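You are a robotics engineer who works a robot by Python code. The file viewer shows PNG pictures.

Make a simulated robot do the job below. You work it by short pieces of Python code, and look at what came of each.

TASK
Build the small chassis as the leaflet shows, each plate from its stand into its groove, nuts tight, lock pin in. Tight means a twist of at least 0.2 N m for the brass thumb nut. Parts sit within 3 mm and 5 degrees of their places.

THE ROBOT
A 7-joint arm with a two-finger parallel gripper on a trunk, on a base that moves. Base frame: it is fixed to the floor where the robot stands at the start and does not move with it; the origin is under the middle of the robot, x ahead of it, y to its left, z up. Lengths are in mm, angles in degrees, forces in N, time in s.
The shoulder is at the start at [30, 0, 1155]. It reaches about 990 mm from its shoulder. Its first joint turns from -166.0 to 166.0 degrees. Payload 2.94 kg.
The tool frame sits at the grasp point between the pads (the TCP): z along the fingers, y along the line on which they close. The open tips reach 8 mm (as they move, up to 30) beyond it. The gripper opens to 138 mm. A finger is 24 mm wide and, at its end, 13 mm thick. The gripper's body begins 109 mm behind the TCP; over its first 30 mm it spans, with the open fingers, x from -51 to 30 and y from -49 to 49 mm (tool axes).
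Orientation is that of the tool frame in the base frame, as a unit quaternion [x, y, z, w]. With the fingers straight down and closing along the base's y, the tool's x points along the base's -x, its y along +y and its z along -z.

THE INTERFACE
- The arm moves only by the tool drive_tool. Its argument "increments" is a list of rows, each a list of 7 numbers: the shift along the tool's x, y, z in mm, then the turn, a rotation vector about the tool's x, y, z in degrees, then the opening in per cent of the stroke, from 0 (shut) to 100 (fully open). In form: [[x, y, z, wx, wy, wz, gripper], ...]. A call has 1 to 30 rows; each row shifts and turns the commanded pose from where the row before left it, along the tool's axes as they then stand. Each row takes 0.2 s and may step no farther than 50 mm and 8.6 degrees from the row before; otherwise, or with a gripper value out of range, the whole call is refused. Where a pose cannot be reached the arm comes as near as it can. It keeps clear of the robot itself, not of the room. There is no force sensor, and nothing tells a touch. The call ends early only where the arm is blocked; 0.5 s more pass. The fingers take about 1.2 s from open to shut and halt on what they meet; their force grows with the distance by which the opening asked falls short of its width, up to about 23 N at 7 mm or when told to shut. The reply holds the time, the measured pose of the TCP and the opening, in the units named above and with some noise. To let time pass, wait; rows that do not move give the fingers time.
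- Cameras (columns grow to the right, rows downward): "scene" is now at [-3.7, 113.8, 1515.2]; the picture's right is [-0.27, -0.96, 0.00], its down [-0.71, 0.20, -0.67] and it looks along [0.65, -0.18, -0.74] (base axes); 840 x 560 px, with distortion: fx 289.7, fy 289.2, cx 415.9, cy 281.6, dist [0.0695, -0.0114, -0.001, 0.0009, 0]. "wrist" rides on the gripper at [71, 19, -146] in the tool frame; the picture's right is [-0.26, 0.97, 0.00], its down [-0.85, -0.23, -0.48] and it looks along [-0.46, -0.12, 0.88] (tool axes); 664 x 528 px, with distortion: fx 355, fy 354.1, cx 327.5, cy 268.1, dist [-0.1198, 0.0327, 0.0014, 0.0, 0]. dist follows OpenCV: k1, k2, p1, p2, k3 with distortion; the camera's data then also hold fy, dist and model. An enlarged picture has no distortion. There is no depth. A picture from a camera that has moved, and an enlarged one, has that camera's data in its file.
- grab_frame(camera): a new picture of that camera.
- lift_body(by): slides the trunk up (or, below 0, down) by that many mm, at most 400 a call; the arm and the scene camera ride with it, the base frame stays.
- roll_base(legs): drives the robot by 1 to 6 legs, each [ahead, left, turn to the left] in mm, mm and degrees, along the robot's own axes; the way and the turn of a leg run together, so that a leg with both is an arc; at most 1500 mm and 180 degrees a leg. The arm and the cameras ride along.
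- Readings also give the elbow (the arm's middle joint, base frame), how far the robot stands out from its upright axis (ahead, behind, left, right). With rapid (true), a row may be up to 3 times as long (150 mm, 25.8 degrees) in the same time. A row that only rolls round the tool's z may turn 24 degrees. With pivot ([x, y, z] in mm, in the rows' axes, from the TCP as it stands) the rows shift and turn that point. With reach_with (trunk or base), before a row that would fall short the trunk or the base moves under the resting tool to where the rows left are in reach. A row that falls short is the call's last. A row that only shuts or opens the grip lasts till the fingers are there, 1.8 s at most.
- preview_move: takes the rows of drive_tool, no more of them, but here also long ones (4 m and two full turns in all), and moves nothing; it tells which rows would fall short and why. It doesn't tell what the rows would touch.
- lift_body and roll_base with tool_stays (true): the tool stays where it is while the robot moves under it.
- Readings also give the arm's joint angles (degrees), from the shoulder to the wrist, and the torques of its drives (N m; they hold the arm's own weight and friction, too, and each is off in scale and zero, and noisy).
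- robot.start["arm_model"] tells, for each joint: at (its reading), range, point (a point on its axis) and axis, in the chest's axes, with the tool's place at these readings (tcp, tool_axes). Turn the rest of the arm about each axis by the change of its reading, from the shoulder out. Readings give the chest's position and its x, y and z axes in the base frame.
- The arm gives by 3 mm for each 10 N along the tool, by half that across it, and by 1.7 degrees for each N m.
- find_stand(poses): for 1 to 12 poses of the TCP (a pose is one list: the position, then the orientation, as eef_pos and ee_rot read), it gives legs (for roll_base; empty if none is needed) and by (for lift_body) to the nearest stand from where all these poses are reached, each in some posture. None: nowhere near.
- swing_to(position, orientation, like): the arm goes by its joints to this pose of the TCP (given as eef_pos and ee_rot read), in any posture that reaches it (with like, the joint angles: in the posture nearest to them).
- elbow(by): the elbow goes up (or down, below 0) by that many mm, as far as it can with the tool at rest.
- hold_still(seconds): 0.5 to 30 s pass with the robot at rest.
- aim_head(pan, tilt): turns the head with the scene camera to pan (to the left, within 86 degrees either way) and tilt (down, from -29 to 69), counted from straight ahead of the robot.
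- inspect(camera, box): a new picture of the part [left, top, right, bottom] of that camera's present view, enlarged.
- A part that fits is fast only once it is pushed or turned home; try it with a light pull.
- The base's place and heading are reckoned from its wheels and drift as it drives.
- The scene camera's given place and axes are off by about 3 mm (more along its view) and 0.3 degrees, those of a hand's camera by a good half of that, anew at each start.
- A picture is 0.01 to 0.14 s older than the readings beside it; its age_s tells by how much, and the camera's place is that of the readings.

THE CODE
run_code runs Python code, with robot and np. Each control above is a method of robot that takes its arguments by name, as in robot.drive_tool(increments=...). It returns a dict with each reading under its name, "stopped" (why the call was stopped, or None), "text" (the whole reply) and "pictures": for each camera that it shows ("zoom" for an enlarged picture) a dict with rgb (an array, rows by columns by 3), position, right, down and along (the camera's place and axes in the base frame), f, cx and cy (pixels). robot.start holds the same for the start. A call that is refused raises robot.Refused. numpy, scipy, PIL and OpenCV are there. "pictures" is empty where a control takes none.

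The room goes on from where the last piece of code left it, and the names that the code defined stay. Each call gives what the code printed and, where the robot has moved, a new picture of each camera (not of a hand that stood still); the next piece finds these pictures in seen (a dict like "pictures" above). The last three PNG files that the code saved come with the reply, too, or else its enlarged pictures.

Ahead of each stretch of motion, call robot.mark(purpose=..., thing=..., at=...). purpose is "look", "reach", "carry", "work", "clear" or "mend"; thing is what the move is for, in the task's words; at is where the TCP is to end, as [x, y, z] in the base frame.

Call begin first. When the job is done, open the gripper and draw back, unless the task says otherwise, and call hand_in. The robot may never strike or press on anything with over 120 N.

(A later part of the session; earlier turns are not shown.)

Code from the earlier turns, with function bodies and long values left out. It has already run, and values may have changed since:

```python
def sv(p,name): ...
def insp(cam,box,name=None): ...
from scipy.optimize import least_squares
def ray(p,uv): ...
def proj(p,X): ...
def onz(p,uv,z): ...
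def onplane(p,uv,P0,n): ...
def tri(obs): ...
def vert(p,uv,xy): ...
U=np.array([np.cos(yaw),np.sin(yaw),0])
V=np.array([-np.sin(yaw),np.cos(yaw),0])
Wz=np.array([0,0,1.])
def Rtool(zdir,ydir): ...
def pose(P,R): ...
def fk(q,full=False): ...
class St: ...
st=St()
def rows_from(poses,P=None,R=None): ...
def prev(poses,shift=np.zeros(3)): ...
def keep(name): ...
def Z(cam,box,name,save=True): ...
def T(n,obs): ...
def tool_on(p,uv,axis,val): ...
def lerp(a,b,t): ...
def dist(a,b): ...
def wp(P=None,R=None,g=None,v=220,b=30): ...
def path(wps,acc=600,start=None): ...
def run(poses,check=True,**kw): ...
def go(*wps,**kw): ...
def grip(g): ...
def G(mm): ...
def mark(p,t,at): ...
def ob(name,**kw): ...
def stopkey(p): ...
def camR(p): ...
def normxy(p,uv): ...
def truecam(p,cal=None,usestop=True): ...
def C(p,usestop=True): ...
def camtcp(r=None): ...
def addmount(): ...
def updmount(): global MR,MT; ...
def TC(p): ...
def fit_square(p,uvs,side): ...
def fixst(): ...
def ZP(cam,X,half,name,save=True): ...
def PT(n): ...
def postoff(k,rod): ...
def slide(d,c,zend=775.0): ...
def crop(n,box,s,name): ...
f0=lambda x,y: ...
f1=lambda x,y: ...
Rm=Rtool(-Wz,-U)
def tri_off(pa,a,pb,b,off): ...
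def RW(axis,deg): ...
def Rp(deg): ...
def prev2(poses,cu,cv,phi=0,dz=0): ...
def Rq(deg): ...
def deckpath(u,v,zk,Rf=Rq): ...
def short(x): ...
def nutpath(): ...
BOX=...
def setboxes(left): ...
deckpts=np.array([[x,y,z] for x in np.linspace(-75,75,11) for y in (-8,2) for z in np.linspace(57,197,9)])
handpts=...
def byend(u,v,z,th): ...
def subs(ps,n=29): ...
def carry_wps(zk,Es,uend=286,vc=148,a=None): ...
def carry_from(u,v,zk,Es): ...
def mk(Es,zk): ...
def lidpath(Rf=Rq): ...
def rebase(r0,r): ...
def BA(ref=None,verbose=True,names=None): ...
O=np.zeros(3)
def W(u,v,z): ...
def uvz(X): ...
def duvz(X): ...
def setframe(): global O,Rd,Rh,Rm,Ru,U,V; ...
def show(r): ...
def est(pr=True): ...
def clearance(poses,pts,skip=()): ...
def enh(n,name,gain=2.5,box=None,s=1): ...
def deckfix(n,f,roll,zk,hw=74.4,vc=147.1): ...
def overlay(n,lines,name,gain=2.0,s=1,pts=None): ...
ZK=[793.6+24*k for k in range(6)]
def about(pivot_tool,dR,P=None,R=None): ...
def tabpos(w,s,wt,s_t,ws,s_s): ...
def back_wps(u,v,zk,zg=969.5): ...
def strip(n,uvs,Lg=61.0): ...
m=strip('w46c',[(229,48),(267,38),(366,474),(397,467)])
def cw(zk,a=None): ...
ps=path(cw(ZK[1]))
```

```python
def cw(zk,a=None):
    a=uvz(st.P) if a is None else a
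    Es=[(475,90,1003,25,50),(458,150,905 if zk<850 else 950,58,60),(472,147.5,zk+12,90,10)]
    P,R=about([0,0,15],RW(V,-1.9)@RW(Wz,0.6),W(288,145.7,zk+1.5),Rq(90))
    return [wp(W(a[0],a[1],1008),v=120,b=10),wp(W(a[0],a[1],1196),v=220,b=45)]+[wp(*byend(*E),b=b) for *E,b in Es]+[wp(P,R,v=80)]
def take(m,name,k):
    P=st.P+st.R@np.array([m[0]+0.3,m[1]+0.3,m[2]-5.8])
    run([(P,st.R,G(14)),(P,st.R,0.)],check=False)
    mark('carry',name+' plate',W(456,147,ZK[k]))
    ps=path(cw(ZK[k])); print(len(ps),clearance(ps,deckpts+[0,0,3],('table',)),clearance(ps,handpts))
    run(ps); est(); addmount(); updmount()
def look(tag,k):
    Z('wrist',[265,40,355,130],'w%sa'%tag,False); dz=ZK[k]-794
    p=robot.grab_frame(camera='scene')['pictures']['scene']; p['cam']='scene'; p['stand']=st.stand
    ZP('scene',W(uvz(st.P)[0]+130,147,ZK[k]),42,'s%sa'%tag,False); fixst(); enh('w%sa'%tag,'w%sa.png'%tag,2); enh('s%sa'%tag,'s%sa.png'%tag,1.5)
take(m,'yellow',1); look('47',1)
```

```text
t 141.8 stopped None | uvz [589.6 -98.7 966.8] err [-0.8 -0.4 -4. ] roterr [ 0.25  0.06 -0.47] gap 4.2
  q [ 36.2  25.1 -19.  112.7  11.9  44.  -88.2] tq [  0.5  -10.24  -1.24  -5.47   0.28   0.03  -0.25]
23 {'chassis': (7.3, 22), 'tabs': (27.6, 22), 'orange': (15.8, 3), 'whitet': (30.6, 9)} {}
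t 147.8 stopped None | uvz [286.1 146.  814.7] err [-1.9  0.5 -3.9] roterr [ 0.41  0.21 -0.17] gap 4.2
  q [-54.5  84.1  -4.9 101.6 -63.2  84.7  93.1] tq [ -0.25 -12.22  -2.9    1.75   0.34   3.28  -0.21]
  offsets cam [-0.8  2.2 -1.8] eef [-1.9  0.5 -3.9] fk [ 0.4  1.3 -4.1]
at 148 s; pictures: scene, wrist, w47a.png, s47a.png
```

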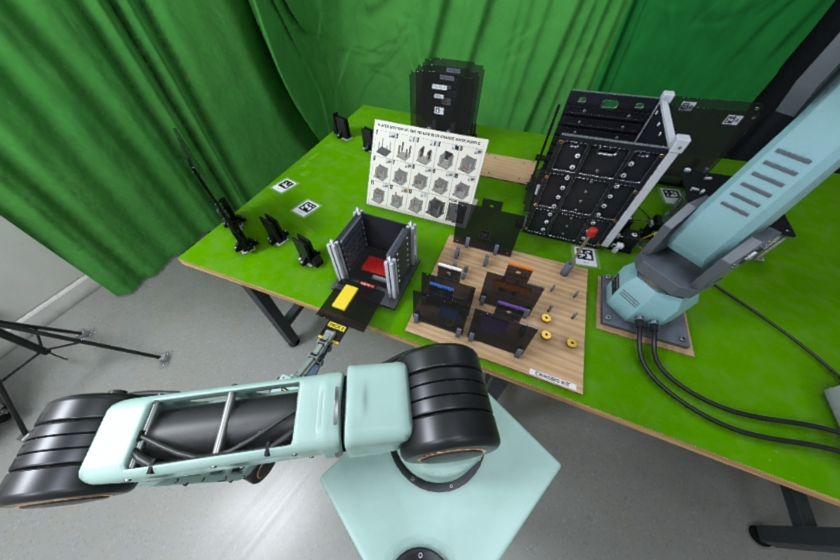

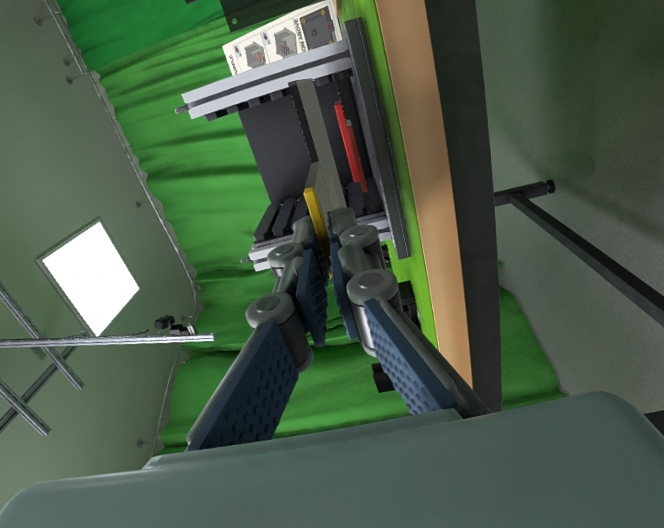

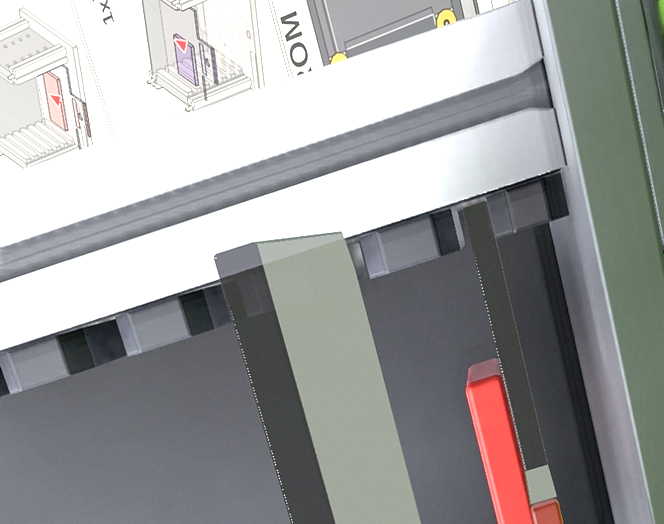

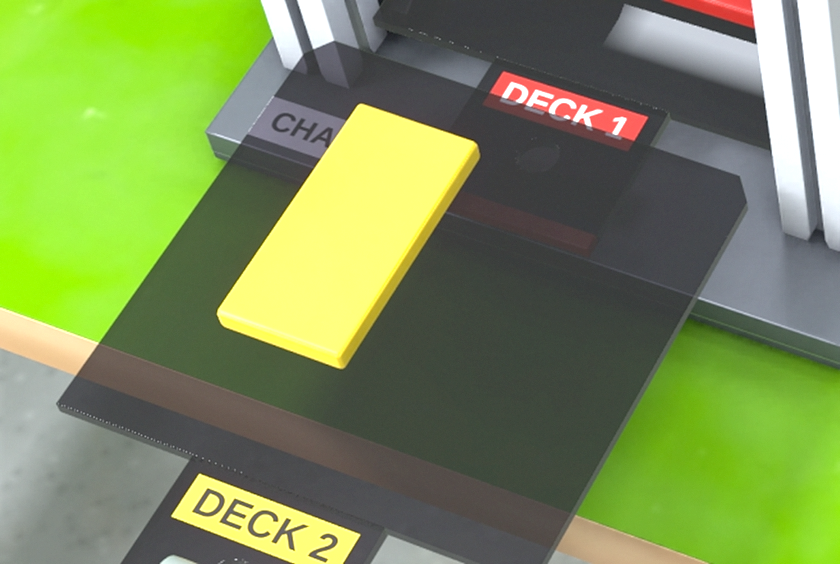

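```python
def deckmeas(n,ribs,near,far,un=None):
    p=C(n,False); D=[]
    for uv,k,s in ribs:
        X=uvz(onplane(p,uv,W(523,0,0),U)); D.append(np.array([523,78.6,ZK[k]+s*6.55])-X)
    D=np.array(D); d=D.mean(0); print('rib corr',d.round(2),'spread',D.std(0).round(2))
    un=est(False)@U-O@U+60.3 if un is None else un
    a=uvz(onplane(p,near,W(un,0,0),U))+d*0.8; b=uvz(onplane(p,far,W(un+132.7,0,0),U))+d
    print('near',a.round(1),'far',b.round(1)); return a,b
n,f=deckmeas('w47a',[((389,273),1,-1),((441,257),0,1),((191,335),2,1),((138,352),3,-1),((69,374),3,1)],(258,243),(343,233))
print([uvz(onz(C('s47a',False),uv,z)).round(1) for uv,z in [((57,404),n[2]+4),((305,52),f[2]+4),((747,203),f[2]+4)]])
P1,R1=deckfix(n,f,0.3,ZK[1])
```

```text
rib corr [ 0.   -0.78 -2.21] spread [0.   0.09 0.49]
near [347.5  71.2 813.3] far [480.2  70.8 813.5]
[array([346.2, 220. , 817.3]), array([480.2, 220. , 817.5]), array([478.3,  70.7, 817.5])]
pitch 0.11 yaw -0.15 roll 0.30 shift [-0.2  1.4  2.1]
at 148 s; pictures: none, as the robot has not moved
```

```python
def feed(P1,R1,n,stop=32):
    tot=515.4-n[0]
    go(wp(P1+5*U,R1,v=25,b=3),wp(P1+55*U,v=45,b=5),wp(P1+(tot-stop)*U,v=80))
    est()
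def look2(tag,k):
    Z('wrist',[270,60,390,260],'w%sb'%tag,False); ZP('scene',W(480,147,ZK[k]),27,'s%sb'%tag,False); fixst(); enh('w%sb'%tag,'w%sb.png'%tag,2); enh('s%sb'%tag,'s%sb.png'%tag,2)
feed(P1,R1,n); look2('48',1)
```

```text
13 rows
t 151.4 stopped None | uvz [423.1 146.2 817.2] err [-0.6 -0.7 -3.5] roterr [ 0.32  0.41 -0.04] gap 4.2
  q [-45.3  86.  -15.7 106.8 -75.8  73.1  97.9] tq [  0.72 -11.42  -4.12   3.16   0.85   3.41  -0.15]
  offsets cam [-1.  -0.1 -1.4] eef [-0.6 -0.7 -3.5] fk [ 0.3 -0.1 -3.5]
at 151 s; pictures: scene, wrist, w48b.png, s48b.png
```

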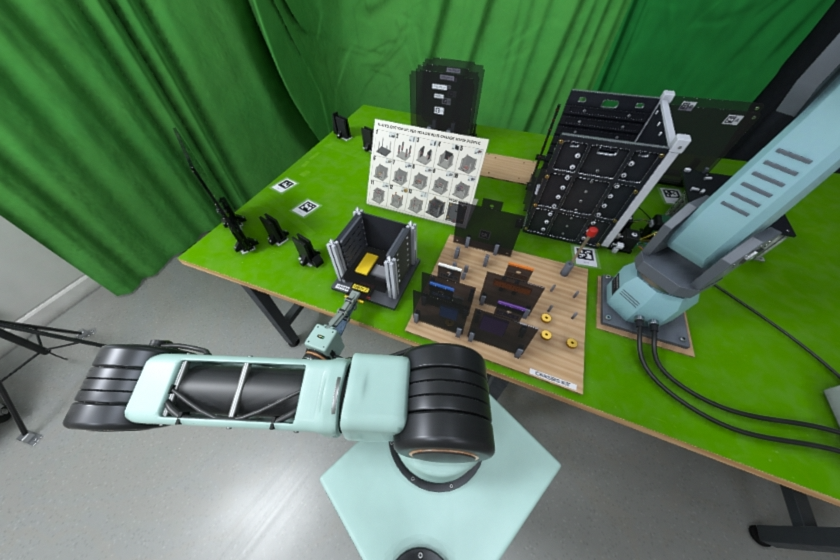

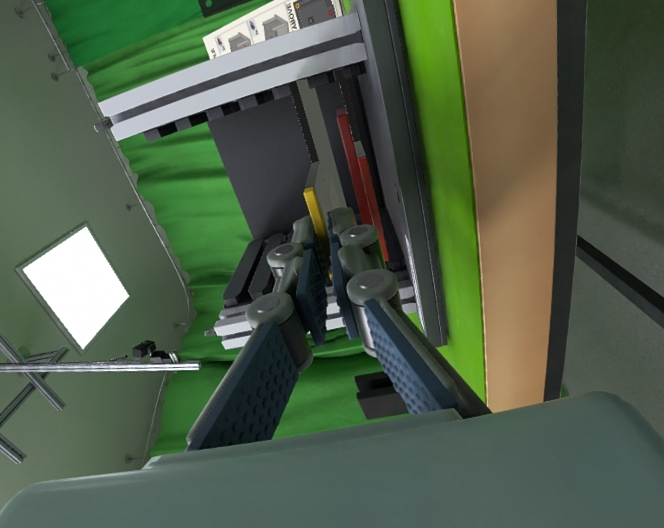

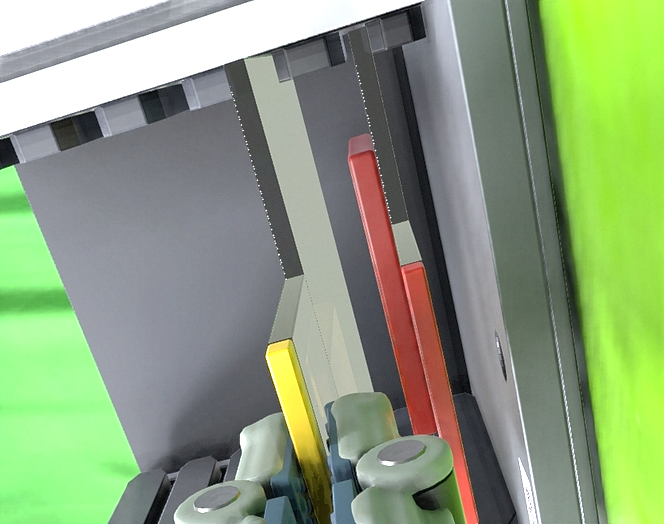

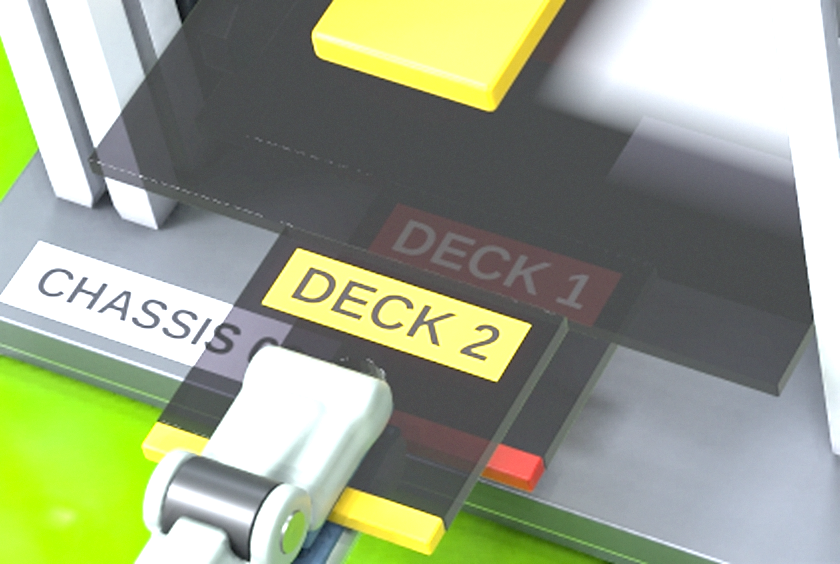

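```python
a,b=tabpos('w48b','s48b',(286,279),(568,318),(266,356),(431,543))
a0,b0=tabpos('w48b','s48b',(392,225),(657,265),(402,269),(533,478))
print(a-a0,b-b0)
```

```text
tab base [480.1 114.8 822. ] tab end [425. 115. 822.]
tab base [514.3 115.8 796.2] tab end [459.4 115.  796.3]
[-34.18   -1.035  25.781] [-34.385   0.006  25.732]
at 151 s; pictures: none, as the robot has not moved
```

```python
def home(dist,dz,name,k,tag):
    P,R=about([0,0,18],RW(V,1.4))
    go(wp(P+(dist-10)*U+dz*0.6*Wz,R,v=50,b=3),wp(P+dist*U+dz*Wz,v=25))
    est()
    mark('clear',name+' plate',W(415,147,ZK[k]))
    run([(st.P.copy(),st.R,G(9))],check=False)
    go(wp(st.P-38*U,v=70))
    look2(tag,k)
home(34.5,-1.0,'yellow',1,'49')
```

```text
5 rows
t 152.8 stopped None | uvz [458.3 145.6 817.3] err [ 0.1 -1.3 -2.8] roterr [ 0.14 -0.18 -0.16] gap 4.2
  q [-42.7  86.2 -18.8 107.3 -79.5  69.5  98.8] tq [  1.   -11.05  -4.62   3.4    1.19   3.01  -0.26]
  offsets cam [-0.4  1.5 -2.2] eef [ 0.1 -1.3 -2.8] fk [ 0.9  0.6 -2. ]
t 153.3 stopped None | uvz [458.5 145.7 817.6] err [ 0.3 -1.2 -2.5] roterr [ 0.62  0.02 -0.16] gap 8.0
  q [-42.7  86.1 -18.8 107.7 -79.7  69.1  99.5] tq [  0.73 -10.88  -4.14   2.02   0.49   2.81  -0.26]
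4 rows
t 154.5 stopped None | uvz [419.5 147.8 818.2] err [-0.7  0.9 -1.9] roterr [ 0.51  0.15 -0.16] gap 8.0
  q [-45.6  85.  -15.7 107.5 -75.8  72.   98. ] tq [  0.33 -11.08  -3.75   1.76   0.4    2.64  -0.28]
at 155 s; pictures: scene, wrist, w49b.png, s49b.png
```

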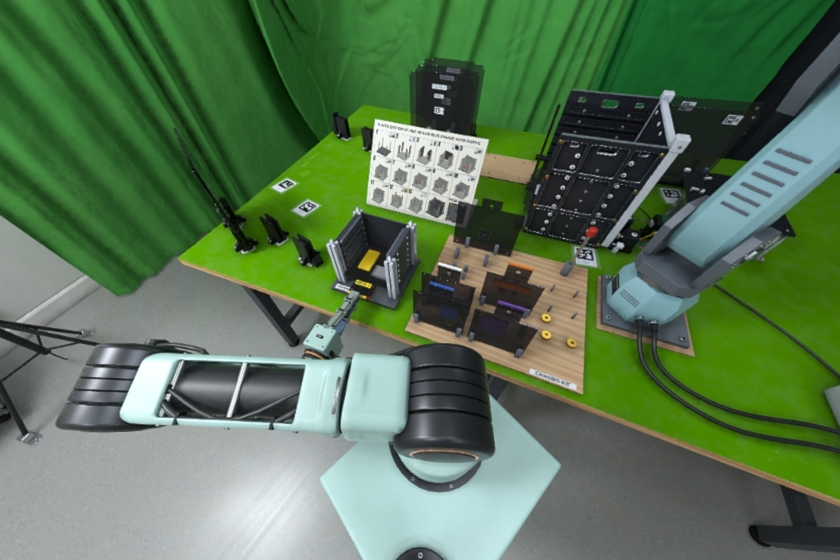

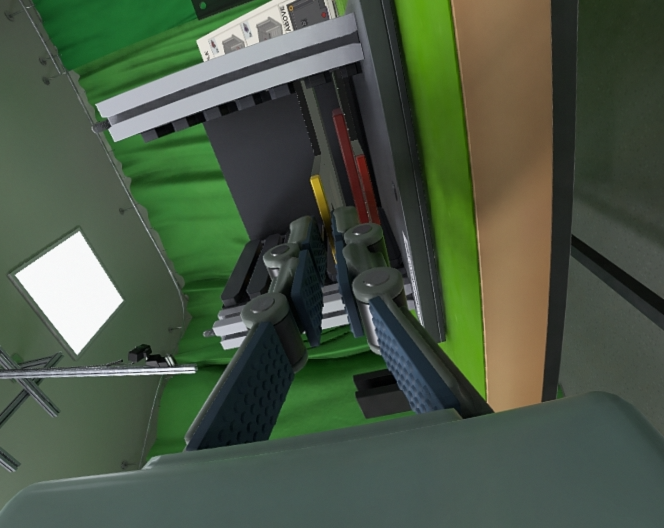

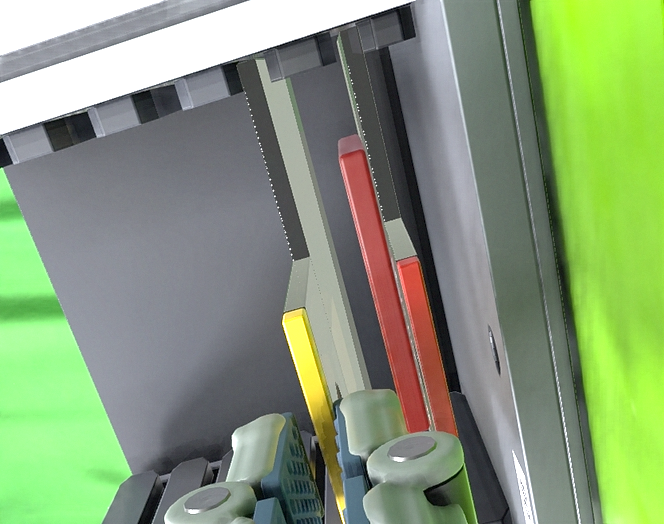

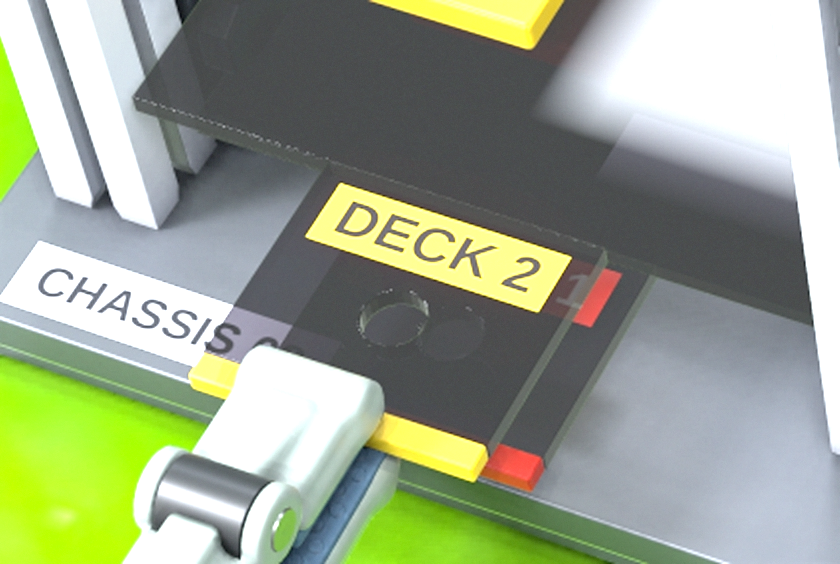

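```python
a,b=tabpos('w49b','s49b',(292,261),(605,249),(283,322),(474,469))
a0,b0=tabpos('w49b','s49b',(385,221),(657,265),(398,264),(533,478))
print(a-a0,b-b0, uvz(est()))
```

```text
tab base [499.4 116.4 818.8] tab end [444.5 116.5 818.5]
tab base [515.5 116.2 794.1] tab end [460.5 115.6 794.3]
  offsets cam [-0.5  0.2 -2.5] eef [-0.7  0.9 -1.9] fk [ 1.3  1.1 -2.5]
[-16.134   0.243  24.736] [-16.014   0.896  24.244] [420.22  147.687 817.816]
at 155 s; pictures: none, as the robot has not moved
```

```python
def push(k,name,tag,tabend,ucmd=433.2):
    a=uvz(st.P); ub=min(a[0],tabend-30-5)
    mark('work',name+' plate',W(ucmd,147,ZK[k]+6))
    w=[wp(W(ub,a[1],a[2]),v=40,b=2)] if ub<a[0]-0.5 else []
    go(*w,wp(W(ub-0.5,147,ZK[k]+8.2),g=0,v=25,b=2),wp(W(ucmd,147,ZK[k]+8.2),v=25))
    est(); look2(tag,k)
push(1,'yellow','50',444.5)
```

```text
8 rows
t 156.5 stopped None | uvz [433.3 147.6 823.8] err [ 0.1  0.6 -2. ] roterr [ 0.27 -0.07 -0.16] gap 0.0
  q [-44.2  84.8 -16.3 108.  -77.6  71.6  98.3] tq [  0.52 -10.96  -3.99   2.4    0.31   2.36  -0.16]
  offsets cam [-0.8 -0.9 -1.4] eef [ 0.1  0.6 -2. ] fk [ 0.4  0.2 -1.8]
at 157 s; pictures: scene, wrist, w50b.png, s50b.png
```

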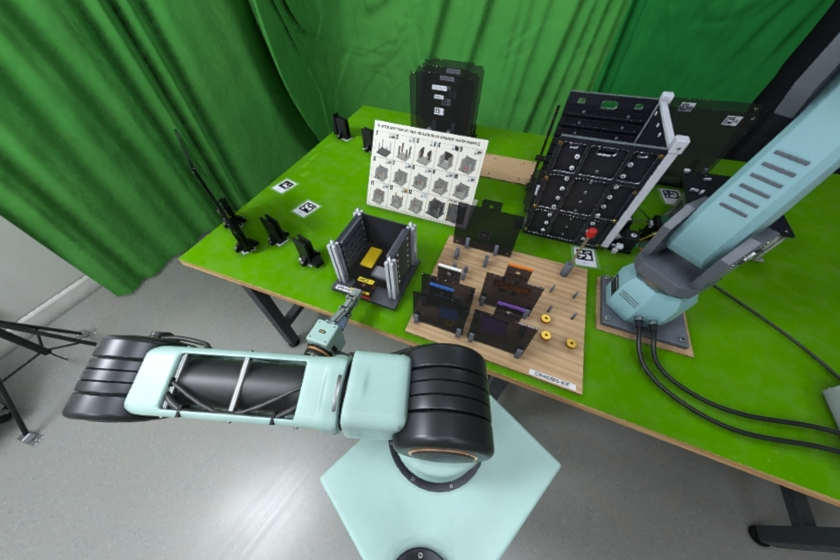

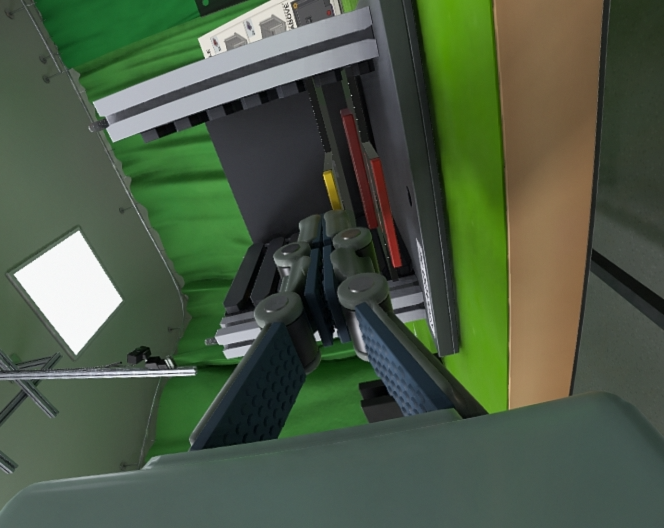

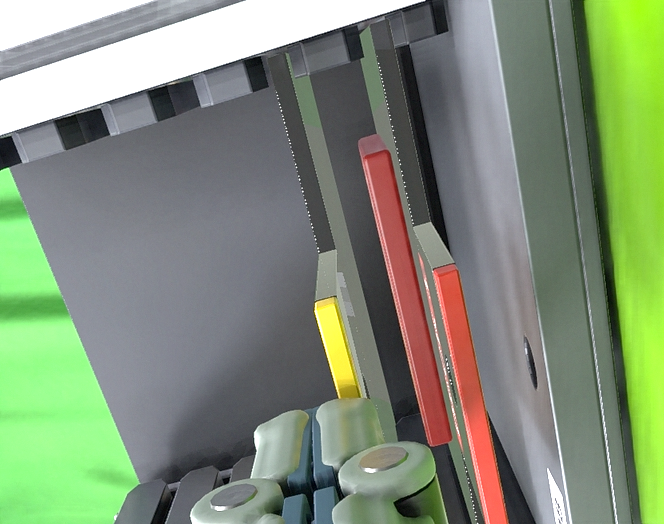

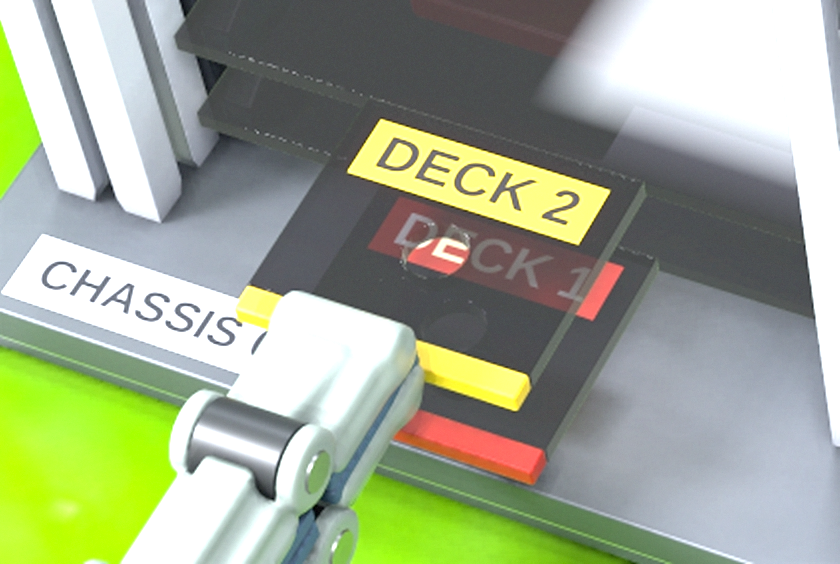

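```python
def tabz(n,uv,k): X=uvz(onz(C(n,False),uv,793.8+24*k)); print('deck',k+1,'tab base',X.round(1)); return X
tabz('s50b',(644,181),1); tabz('s50b',(659,258),0)
keep('v50'); fixst()
print('blue',[uvz(onz(C('s33c'),uv,963.3)).round(1) for uv in [(256,279),(400,296)]],'white',[uvz(onz(C('s33c'),uv,963.3)).round(1) for uv in [(268,154),(405,168)]],'yellow',[uvz(onz(C('s33c'),uv,963.3)).round(1) for uv in [(279,44),(407,56)]])
print('purple',[uvz(onz(C('w34a'),uv,963.3)).round(1) for uv in [(536,199),(551,387)]],'orange',[uvz(onz(C('w36b'),uv,963.3)).round(1) for uv in [(133,293),(200,490)]])
```

```text
deck 2 tab base [516.3 117.4 817.8]
deck 1 tab base [515.8 116.7 793.8]
blue [array([460.3, -70.8, 963.3]), array([ 461.3, -131.4,  963.3])] white [array([526.1, -70.6, 963.3]), array([ 527.7, -131.6,  963.3])] yellow [array([591. , -70.5, 963.3]), array([ 592.8, -130.8,  963.3])]
purple [array([ 464.5, -292.5,  963.3]), array([ 465.1, -231.8,  963.3])] orange [array([ 590.8, -292. ,  963.3]), array([ 591.1, -231.8,  963.3])]
at 157 s; pictures: none, as the robot has not moved
```

```python
def reach(name,u,v,k,tag):
    mark('reach',name+' plate',W(u,v,971))
    ps=path(back_wps(u,v,ZK[k-1],971.5)); print(len(ps),clearance(ps[2:-3],handpts)); run(ps)
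    est(); addmount(); updmount(); Z('wrist',[280,185,380,320],'w%sc'%tag); fixst()
BOX['tabs']=([460,116,780],[500,178,ZK[1]+1])
reach('blue',461,-100,2,'51')
```

```text
18 {'bluet': (34.6, 12)}
t 161.2 stopped None | uvz [ 461.3 -101.4  967.6] err [ 0.3 -1.4 -3.9] roterr [ 0.17  0.15 -0.47] gap 23.5
  q [ 13.5  10.7 -36.3 136.2  11.1  35.7 -84.5] tq [ 0.12 -5.5  -1.19 -4.92  0.11  0.18 -0.15]
  offsets cam [-0.5 -1.2 -2.9] eef [ 0.3 -1.4 -3.9] fk [ 0.8 -1.8 -2.1]
at 161 s; pictures: scene, wrist, w51c.png
```

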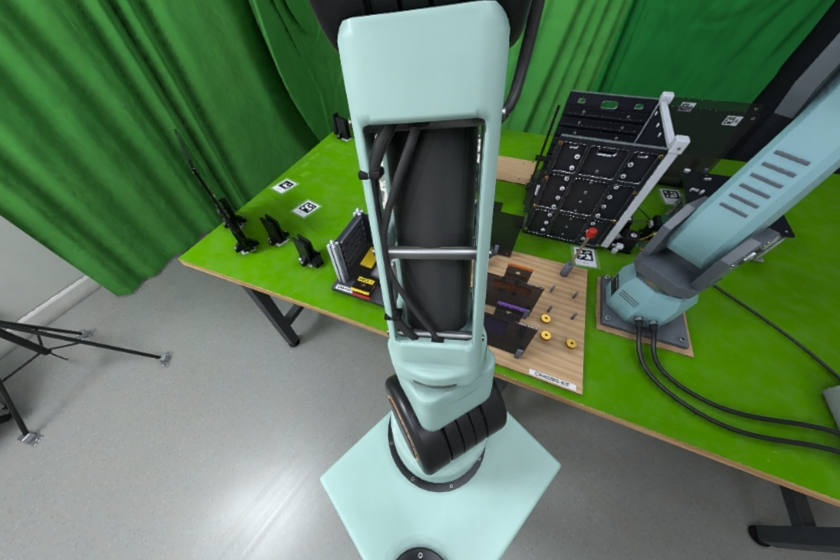

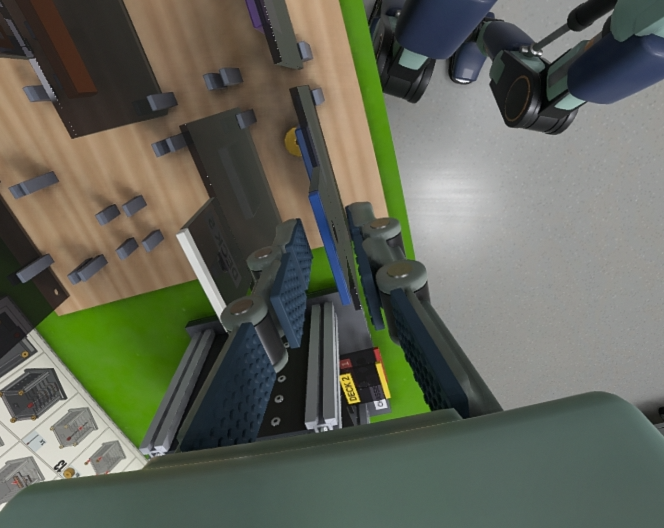

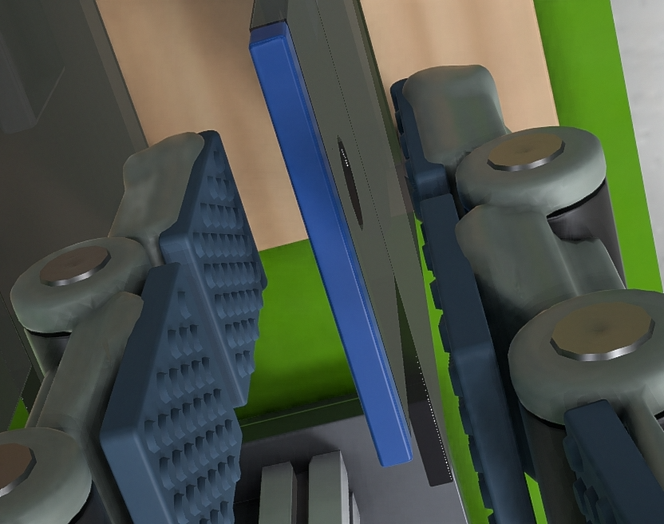

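```python
m=strip('w51c',[(249,45),(288,35),(382,467),(412,460)],60.2)
def take(m,name,k,zt=7.0):
    P=st.P+st.R@np.array([m[0]+0.3,m[1]+0.3,m[2]-zt])
    run([(P,st.R,G(14)),(P,st.R,0.)],check=False)
    mark('carry',name+' plate',W(456,147,ZK[k]))
    ps=path(cw(ZK[k])); print(len(ps),clearance(ps,deckpts+[0,0,4],('table',)),clearance(ps,handpts))
    run(ps); est(); addmount(); updmount()
def cw(zk,a=None):
    a=uvz(st.P) if a is None else a
    Es=[(475,90,1006,25,50),(456,150,915 if zk<850 else 955,58,60),(470,147.5,zk+14,90,10)]
    P,R=about([0,0,15],RW(V,-2.0)@RW(Wz,0.7)@RW(U,-0.3),W(287,146.8,zk+3.5),Rq(90))
    return [wp(W(a[0],a[1],1010),v=120,b=10),wp(W(a[0],a[1],1200),v=220,b=45)]+[wp(*byend(*E),b=b) for *E,b in Es]+[wp(P,R,v=80)]
setboxes(['orange','white','purple'])
take(m,'blue',2); look('52',2)
```

```text
strip centre [-1.53  1.08  4.6 ] yaw -0.21
t 161.8 stopped None | uvz [ 460.5 -100.5  971.5] err [ 0.9 -1.7 -2.4] roterr [ 0.01  0.16 -0.22] gap 4.2
  q [ 13.   10.3 -36.3 136.2  10.6  36.1 -83.7] tq [ 0.3  -6.22 -1.05 -4.65  0.12  0.15 -0.12]
21 {'chassis': (7.2, 20), 'tabs': (30.2, 20), 'purple': (15.2, 0)} {}
t 167.2 stopped None | uvz [287.5 147.5 842.3] err [ 0.5  0.9 -2.3] roterr [ 0.38  0.56 -0.03] gap 4.2
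  q [-56.3  79.7  -6.6 106.  -62.5  83.1  92.1] tq [  0.78 -12.02  -2.74   1.99   0.26   3.09  -0.3 ]
  offsets cam [ 0.8  1.1 -2.6] eef [ 0.5  0.9 -2.3] fk [ 0.3  1.  -2.1]
at 167 s; pictures: scene, wrist, w52a.png, s52a.png
```

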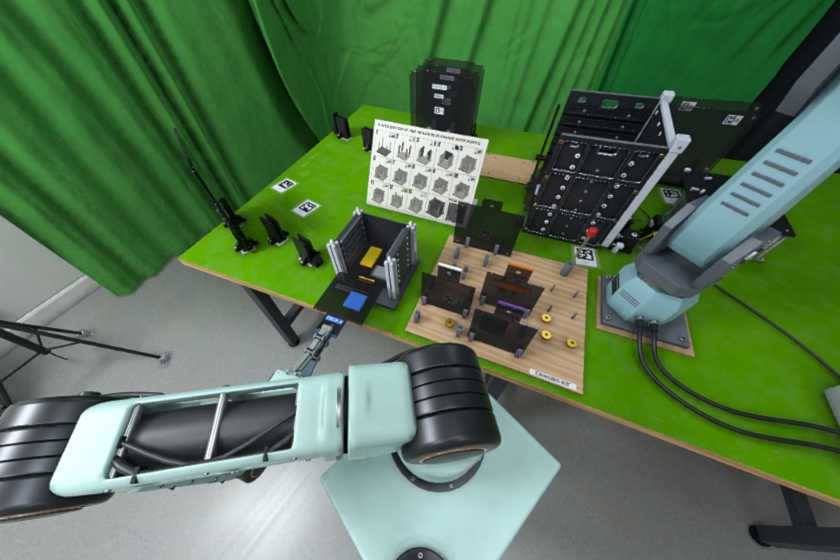

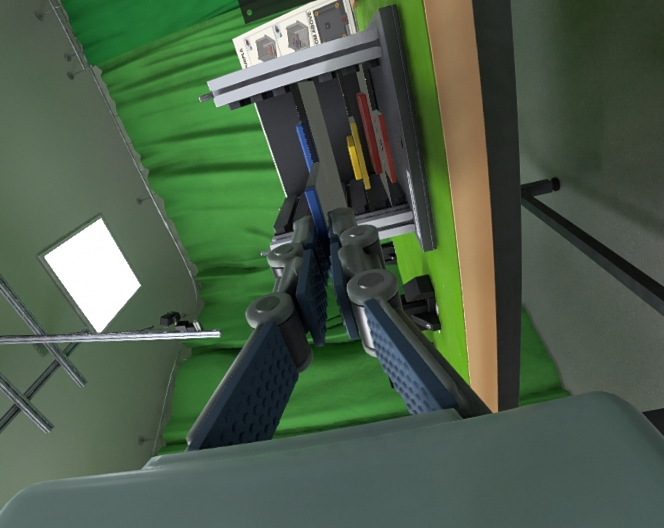

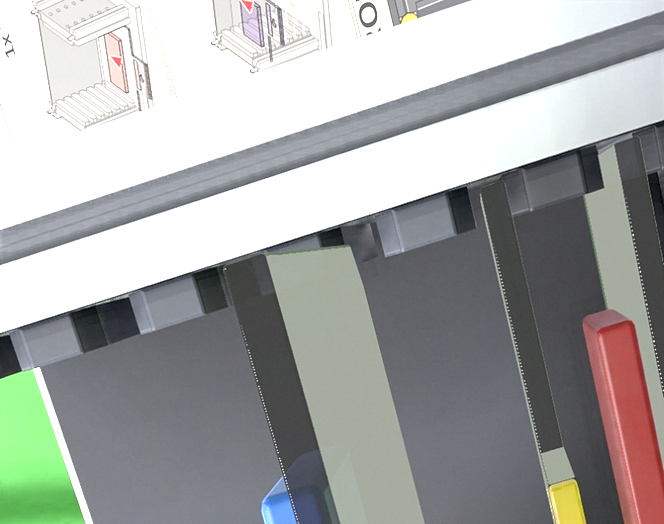

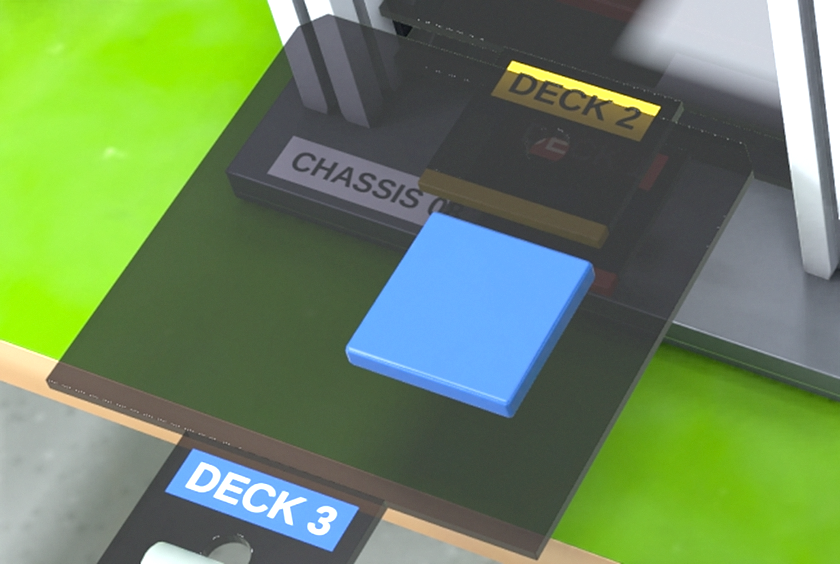

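```python
n,f=deckmeas('w52a',[((403,252),2,-1),((457,235),1,1),((531,212),1,-1),((205,314),3,1),((153,331),4,-1),((84,352),4,1)],(265,255),(351,246),uvz(est(False))[0]+62)
print([uvz(onz(C('s52a',False),uv,z)).round(1) for uv,z in [((46,380),n[2]+4),((300,26),f[2]+4),((754,171),f[2]+4),((537,559),n[2])]])
P1,R1=deckfix(n,f,0.1,ZK[2]-0.3)
assert np.linalg.norm(P1-st.P)<6
feed(P1,R1,n); look2('53',2)
```

```text
rib corr [0.   1.4  0.94] spread [0.   0.05 0.33]
near [349.5  74.  841. ] far [482.2  75.3 840.9]
[array([348.7, 222.6, 845. ]), array([482.3, 223.3, 844.9]), array([482.8,  74.6, 844.9]), array([350.3,  74.3, 841. ])]
pitch -0.02 yaw 0.57 roll 0.10 shift [ 0.7 -0.7 -1.8]
13 rows
t 170.2 stopped None | uvz [424.  146.7 841.4] err [ 2.4  0.8 -1.4] roterr [0.35 0.13 0.07] gap 4.2
  q [-46.3  82.8 -16.8 109.6 -75.3  72.6  96.8] tq [ -0.36 -11.26  -4.29   2.18   0.5    3.55  -0.28]
  offsets cam [ 0.9  2.  -0.9] eef [ 2.4  0.8 -1.4] fk [ 1.9  1.3 -2. ]
at 170 s; pictures: scene, wrist, w53b.png, s53b.png
```

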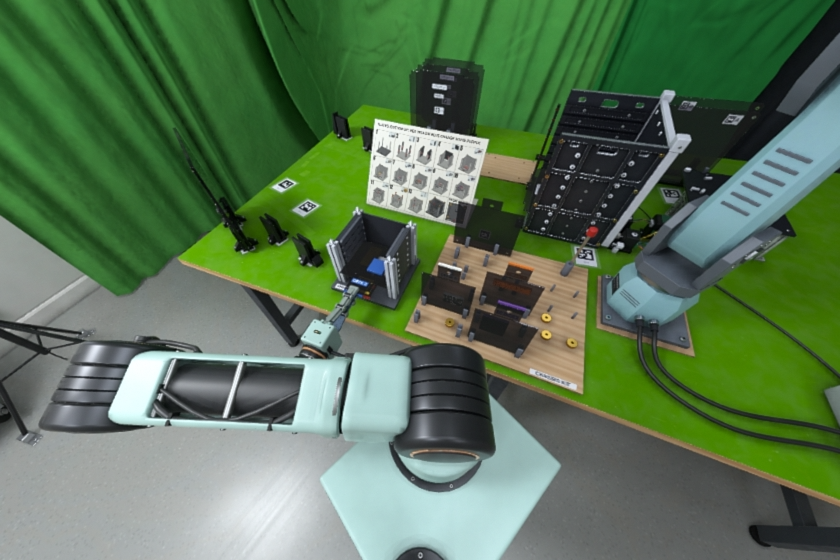

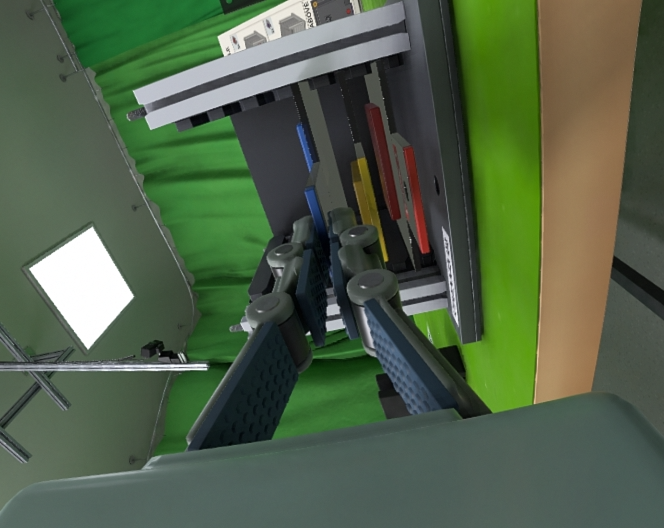

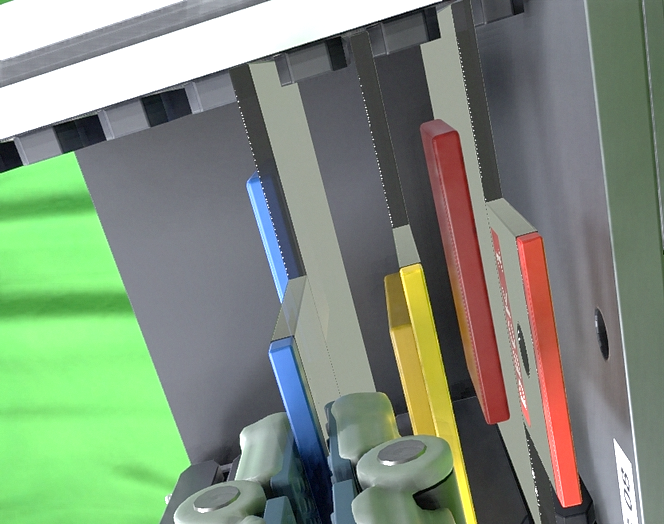

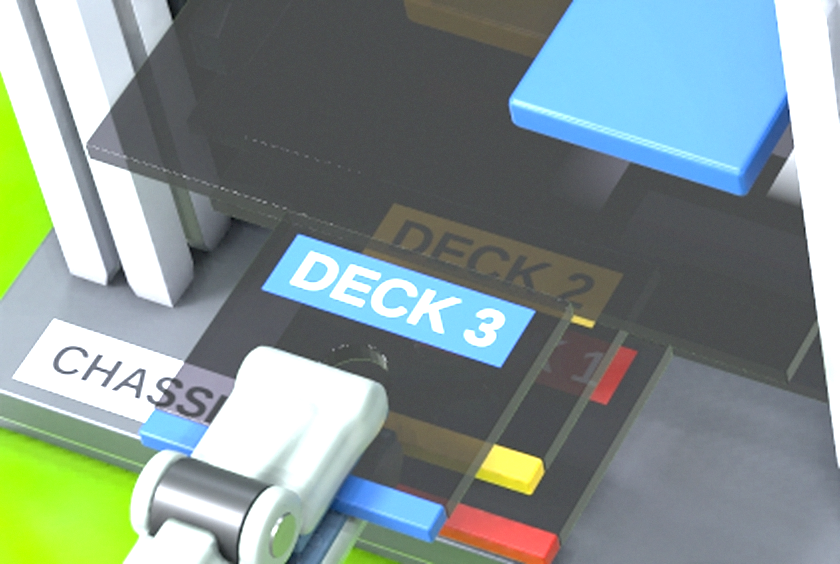

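```python
a,b=tabpos('w53b','s53b',(289,280),(573,305),(270,355),(434,533))
a0,b0=tabpos('w53b','s53b',(393,229),(658,270),(401,273),(533,483))
print(a-a0,b-b0)
def home1(dist,over,name,k,tag,gap=10.5,dv=0):
    "over: height of the held plate above its resting level"
    P,R=about([0,0,18],RW(V,1.5))
    dz=-(over-0.3)
    go(wp(P+(dist-10)*U+dz*0.6*Wz+dv*V,R,v=50,b=3),wp(P+dist*U+dz*Wz+dv*V,v=25))
    mark('clear',name+' plate',W(415,147,ZK[k]))
    run([(st.P.copy(),st.R,G(gap))],check=False); est()
    Z('wrist',[285,140,385,220],'w%sd'%tag,False); fixst(); enh('w%sd'%tag,'w%sd.png'%tag,2); look2(tag,k)
d=(b-b0+a-a0)/2
home1(-d[0]-0.2,d[2]-24,'blue',2,'54')
```

```text
tab base [484.3 116.2 844.3] tab end [429.  116.6 844. ]
tab base [514.6 116.7 818.7] tab end [460.3 116.  818.8]
[-30.355  -0.464  25.589] [-31.266   0.592  25.15 ]
5 rows
t 172.0 stopped None | uvz [452.7 145.4 840.8] err [ 0.5 -0.5 -1.4] roterr [ 0.31 -0.22 -0.05] gap 4.2
  q [-44.   83.  -19.3 110.2 -78.6  69.3  98. ] tq [  1.6  -10.19  -4.34   3.4    0.95   2.25  -0.22]
t 173.2 stopped None | uvz [452.7 145.  841.2] err [ 0.5 -0.9 -1. ] roterr [ 0.11  0.14 -0.17] gap 10.0
  q [-44.   82.6 -19.3 110.6 -78.8  69.   97.8] tq [  0.13 -11.2   -3.9    1.74   0.36   2.34  -0.27]
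  offsets cam [ 0.4  0.5 -0.6] eef [ 0.5 -0.9 -1. ] fk [ 0.8 -0.3 -1.2]
at 173 s; pictures: scene, wrist, w54d.png, w54b.png, s54b.png
```

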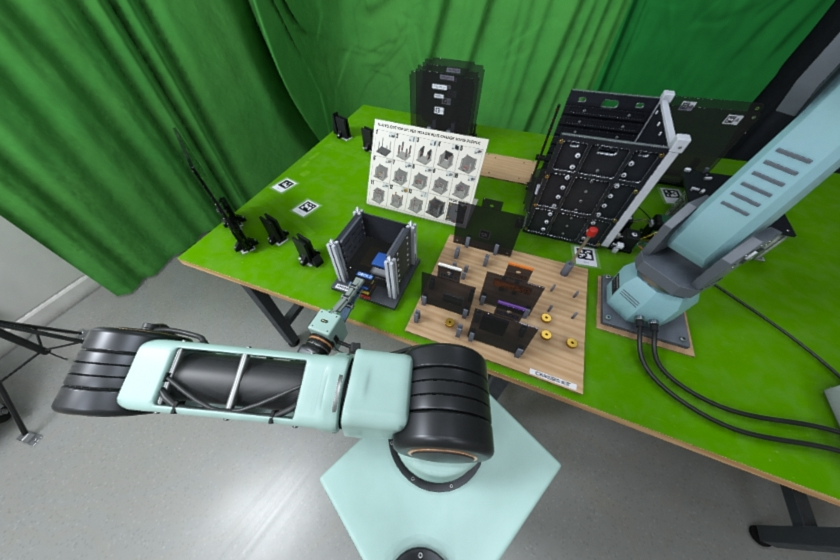

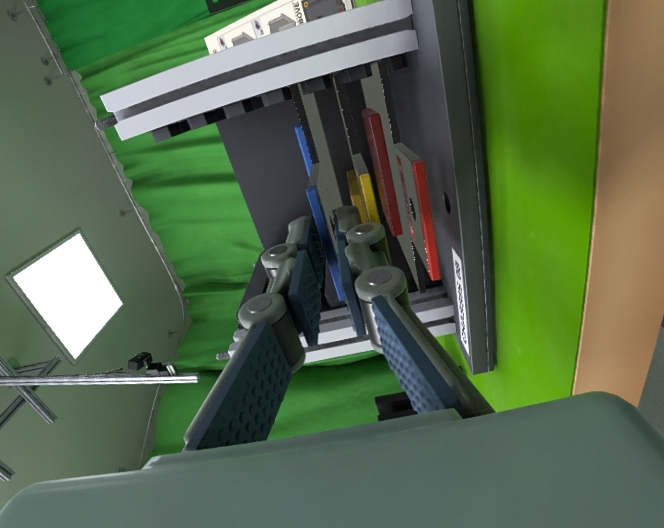

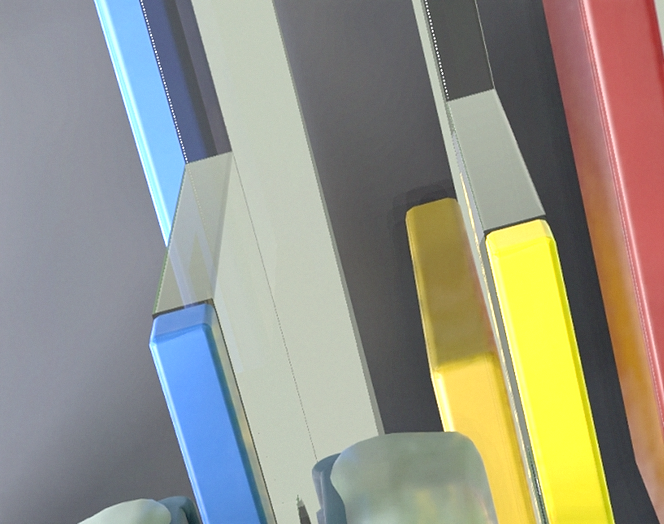

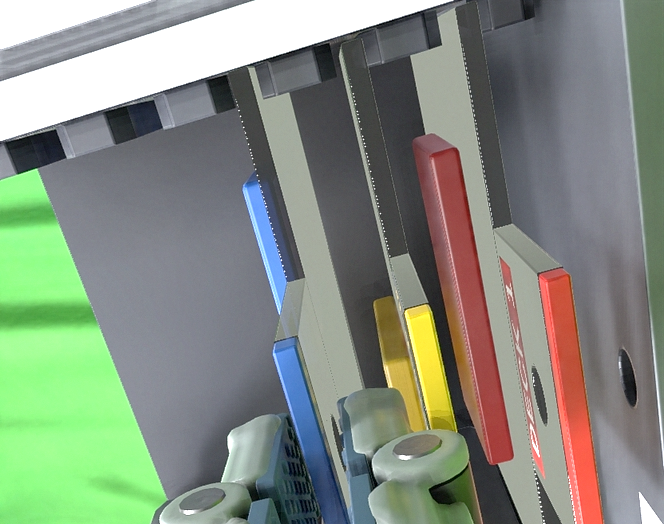

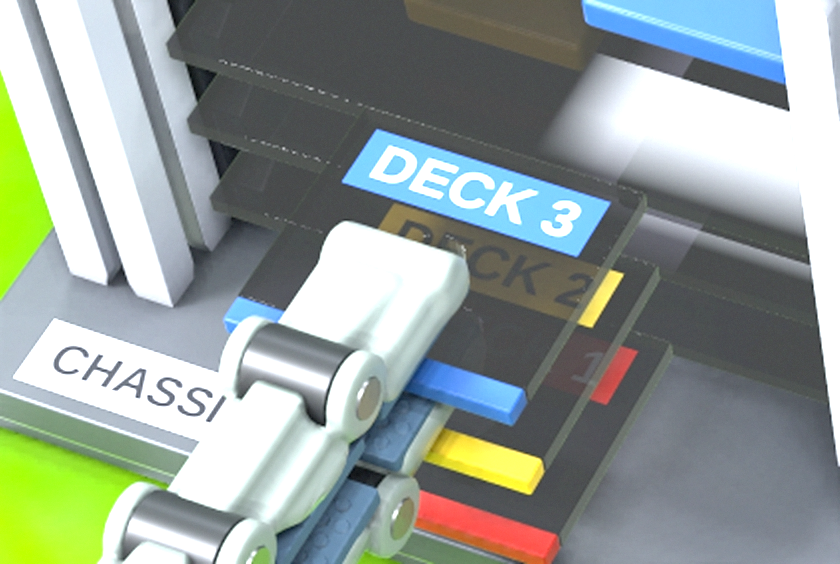

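```python
tabz('s54b',(647,195),2); tabz('s54b',(659,267),1); tabz('s54b',(672,344),0)
def ytool(n,a,b,z): p=TC(n); return ((onz(p,a,z)+onz(p,b,z))/2).round(2)
print('held ref',ytool('w41b',(135,373),(205,352),2.5),'now',ytool('w54d',(150,346),(216,327),8),'yellow',ytool('w54d',(487,259),(556,238),8))
```

```text
deck 3 tab base [514.8 116.  841.8]
deck 2 tab base [516.  117.  817.8]
deck 1 tab base [515.5 116.8 793.8]
held ref [29.64 -0.39  2.5 ] now [29.66  0.3   8.  ] yellow [29.42 24.5   8.  ]
at 173 s; pictures: none, as the robot has not moved
```

```python
go(wp(st.P-36*U,v=80))
look2('55',2)
```

```text
3 rows
t 174.3 stopped None | uvz [417.1 147.4 839.8] err [ 0.9  1.4 -2.4] roterr [ 0.11  0.25 -0.05] gap 10.0
  q [-46.7  81.5 -16.4 110.6 -75.2  71.5  96.5] tq [  0.11 -10.7   -3.56   1.9    0.43   2.57  -0.28]
at 174 s; pictures: scene, wrist, w55b.png, s55b.png
```

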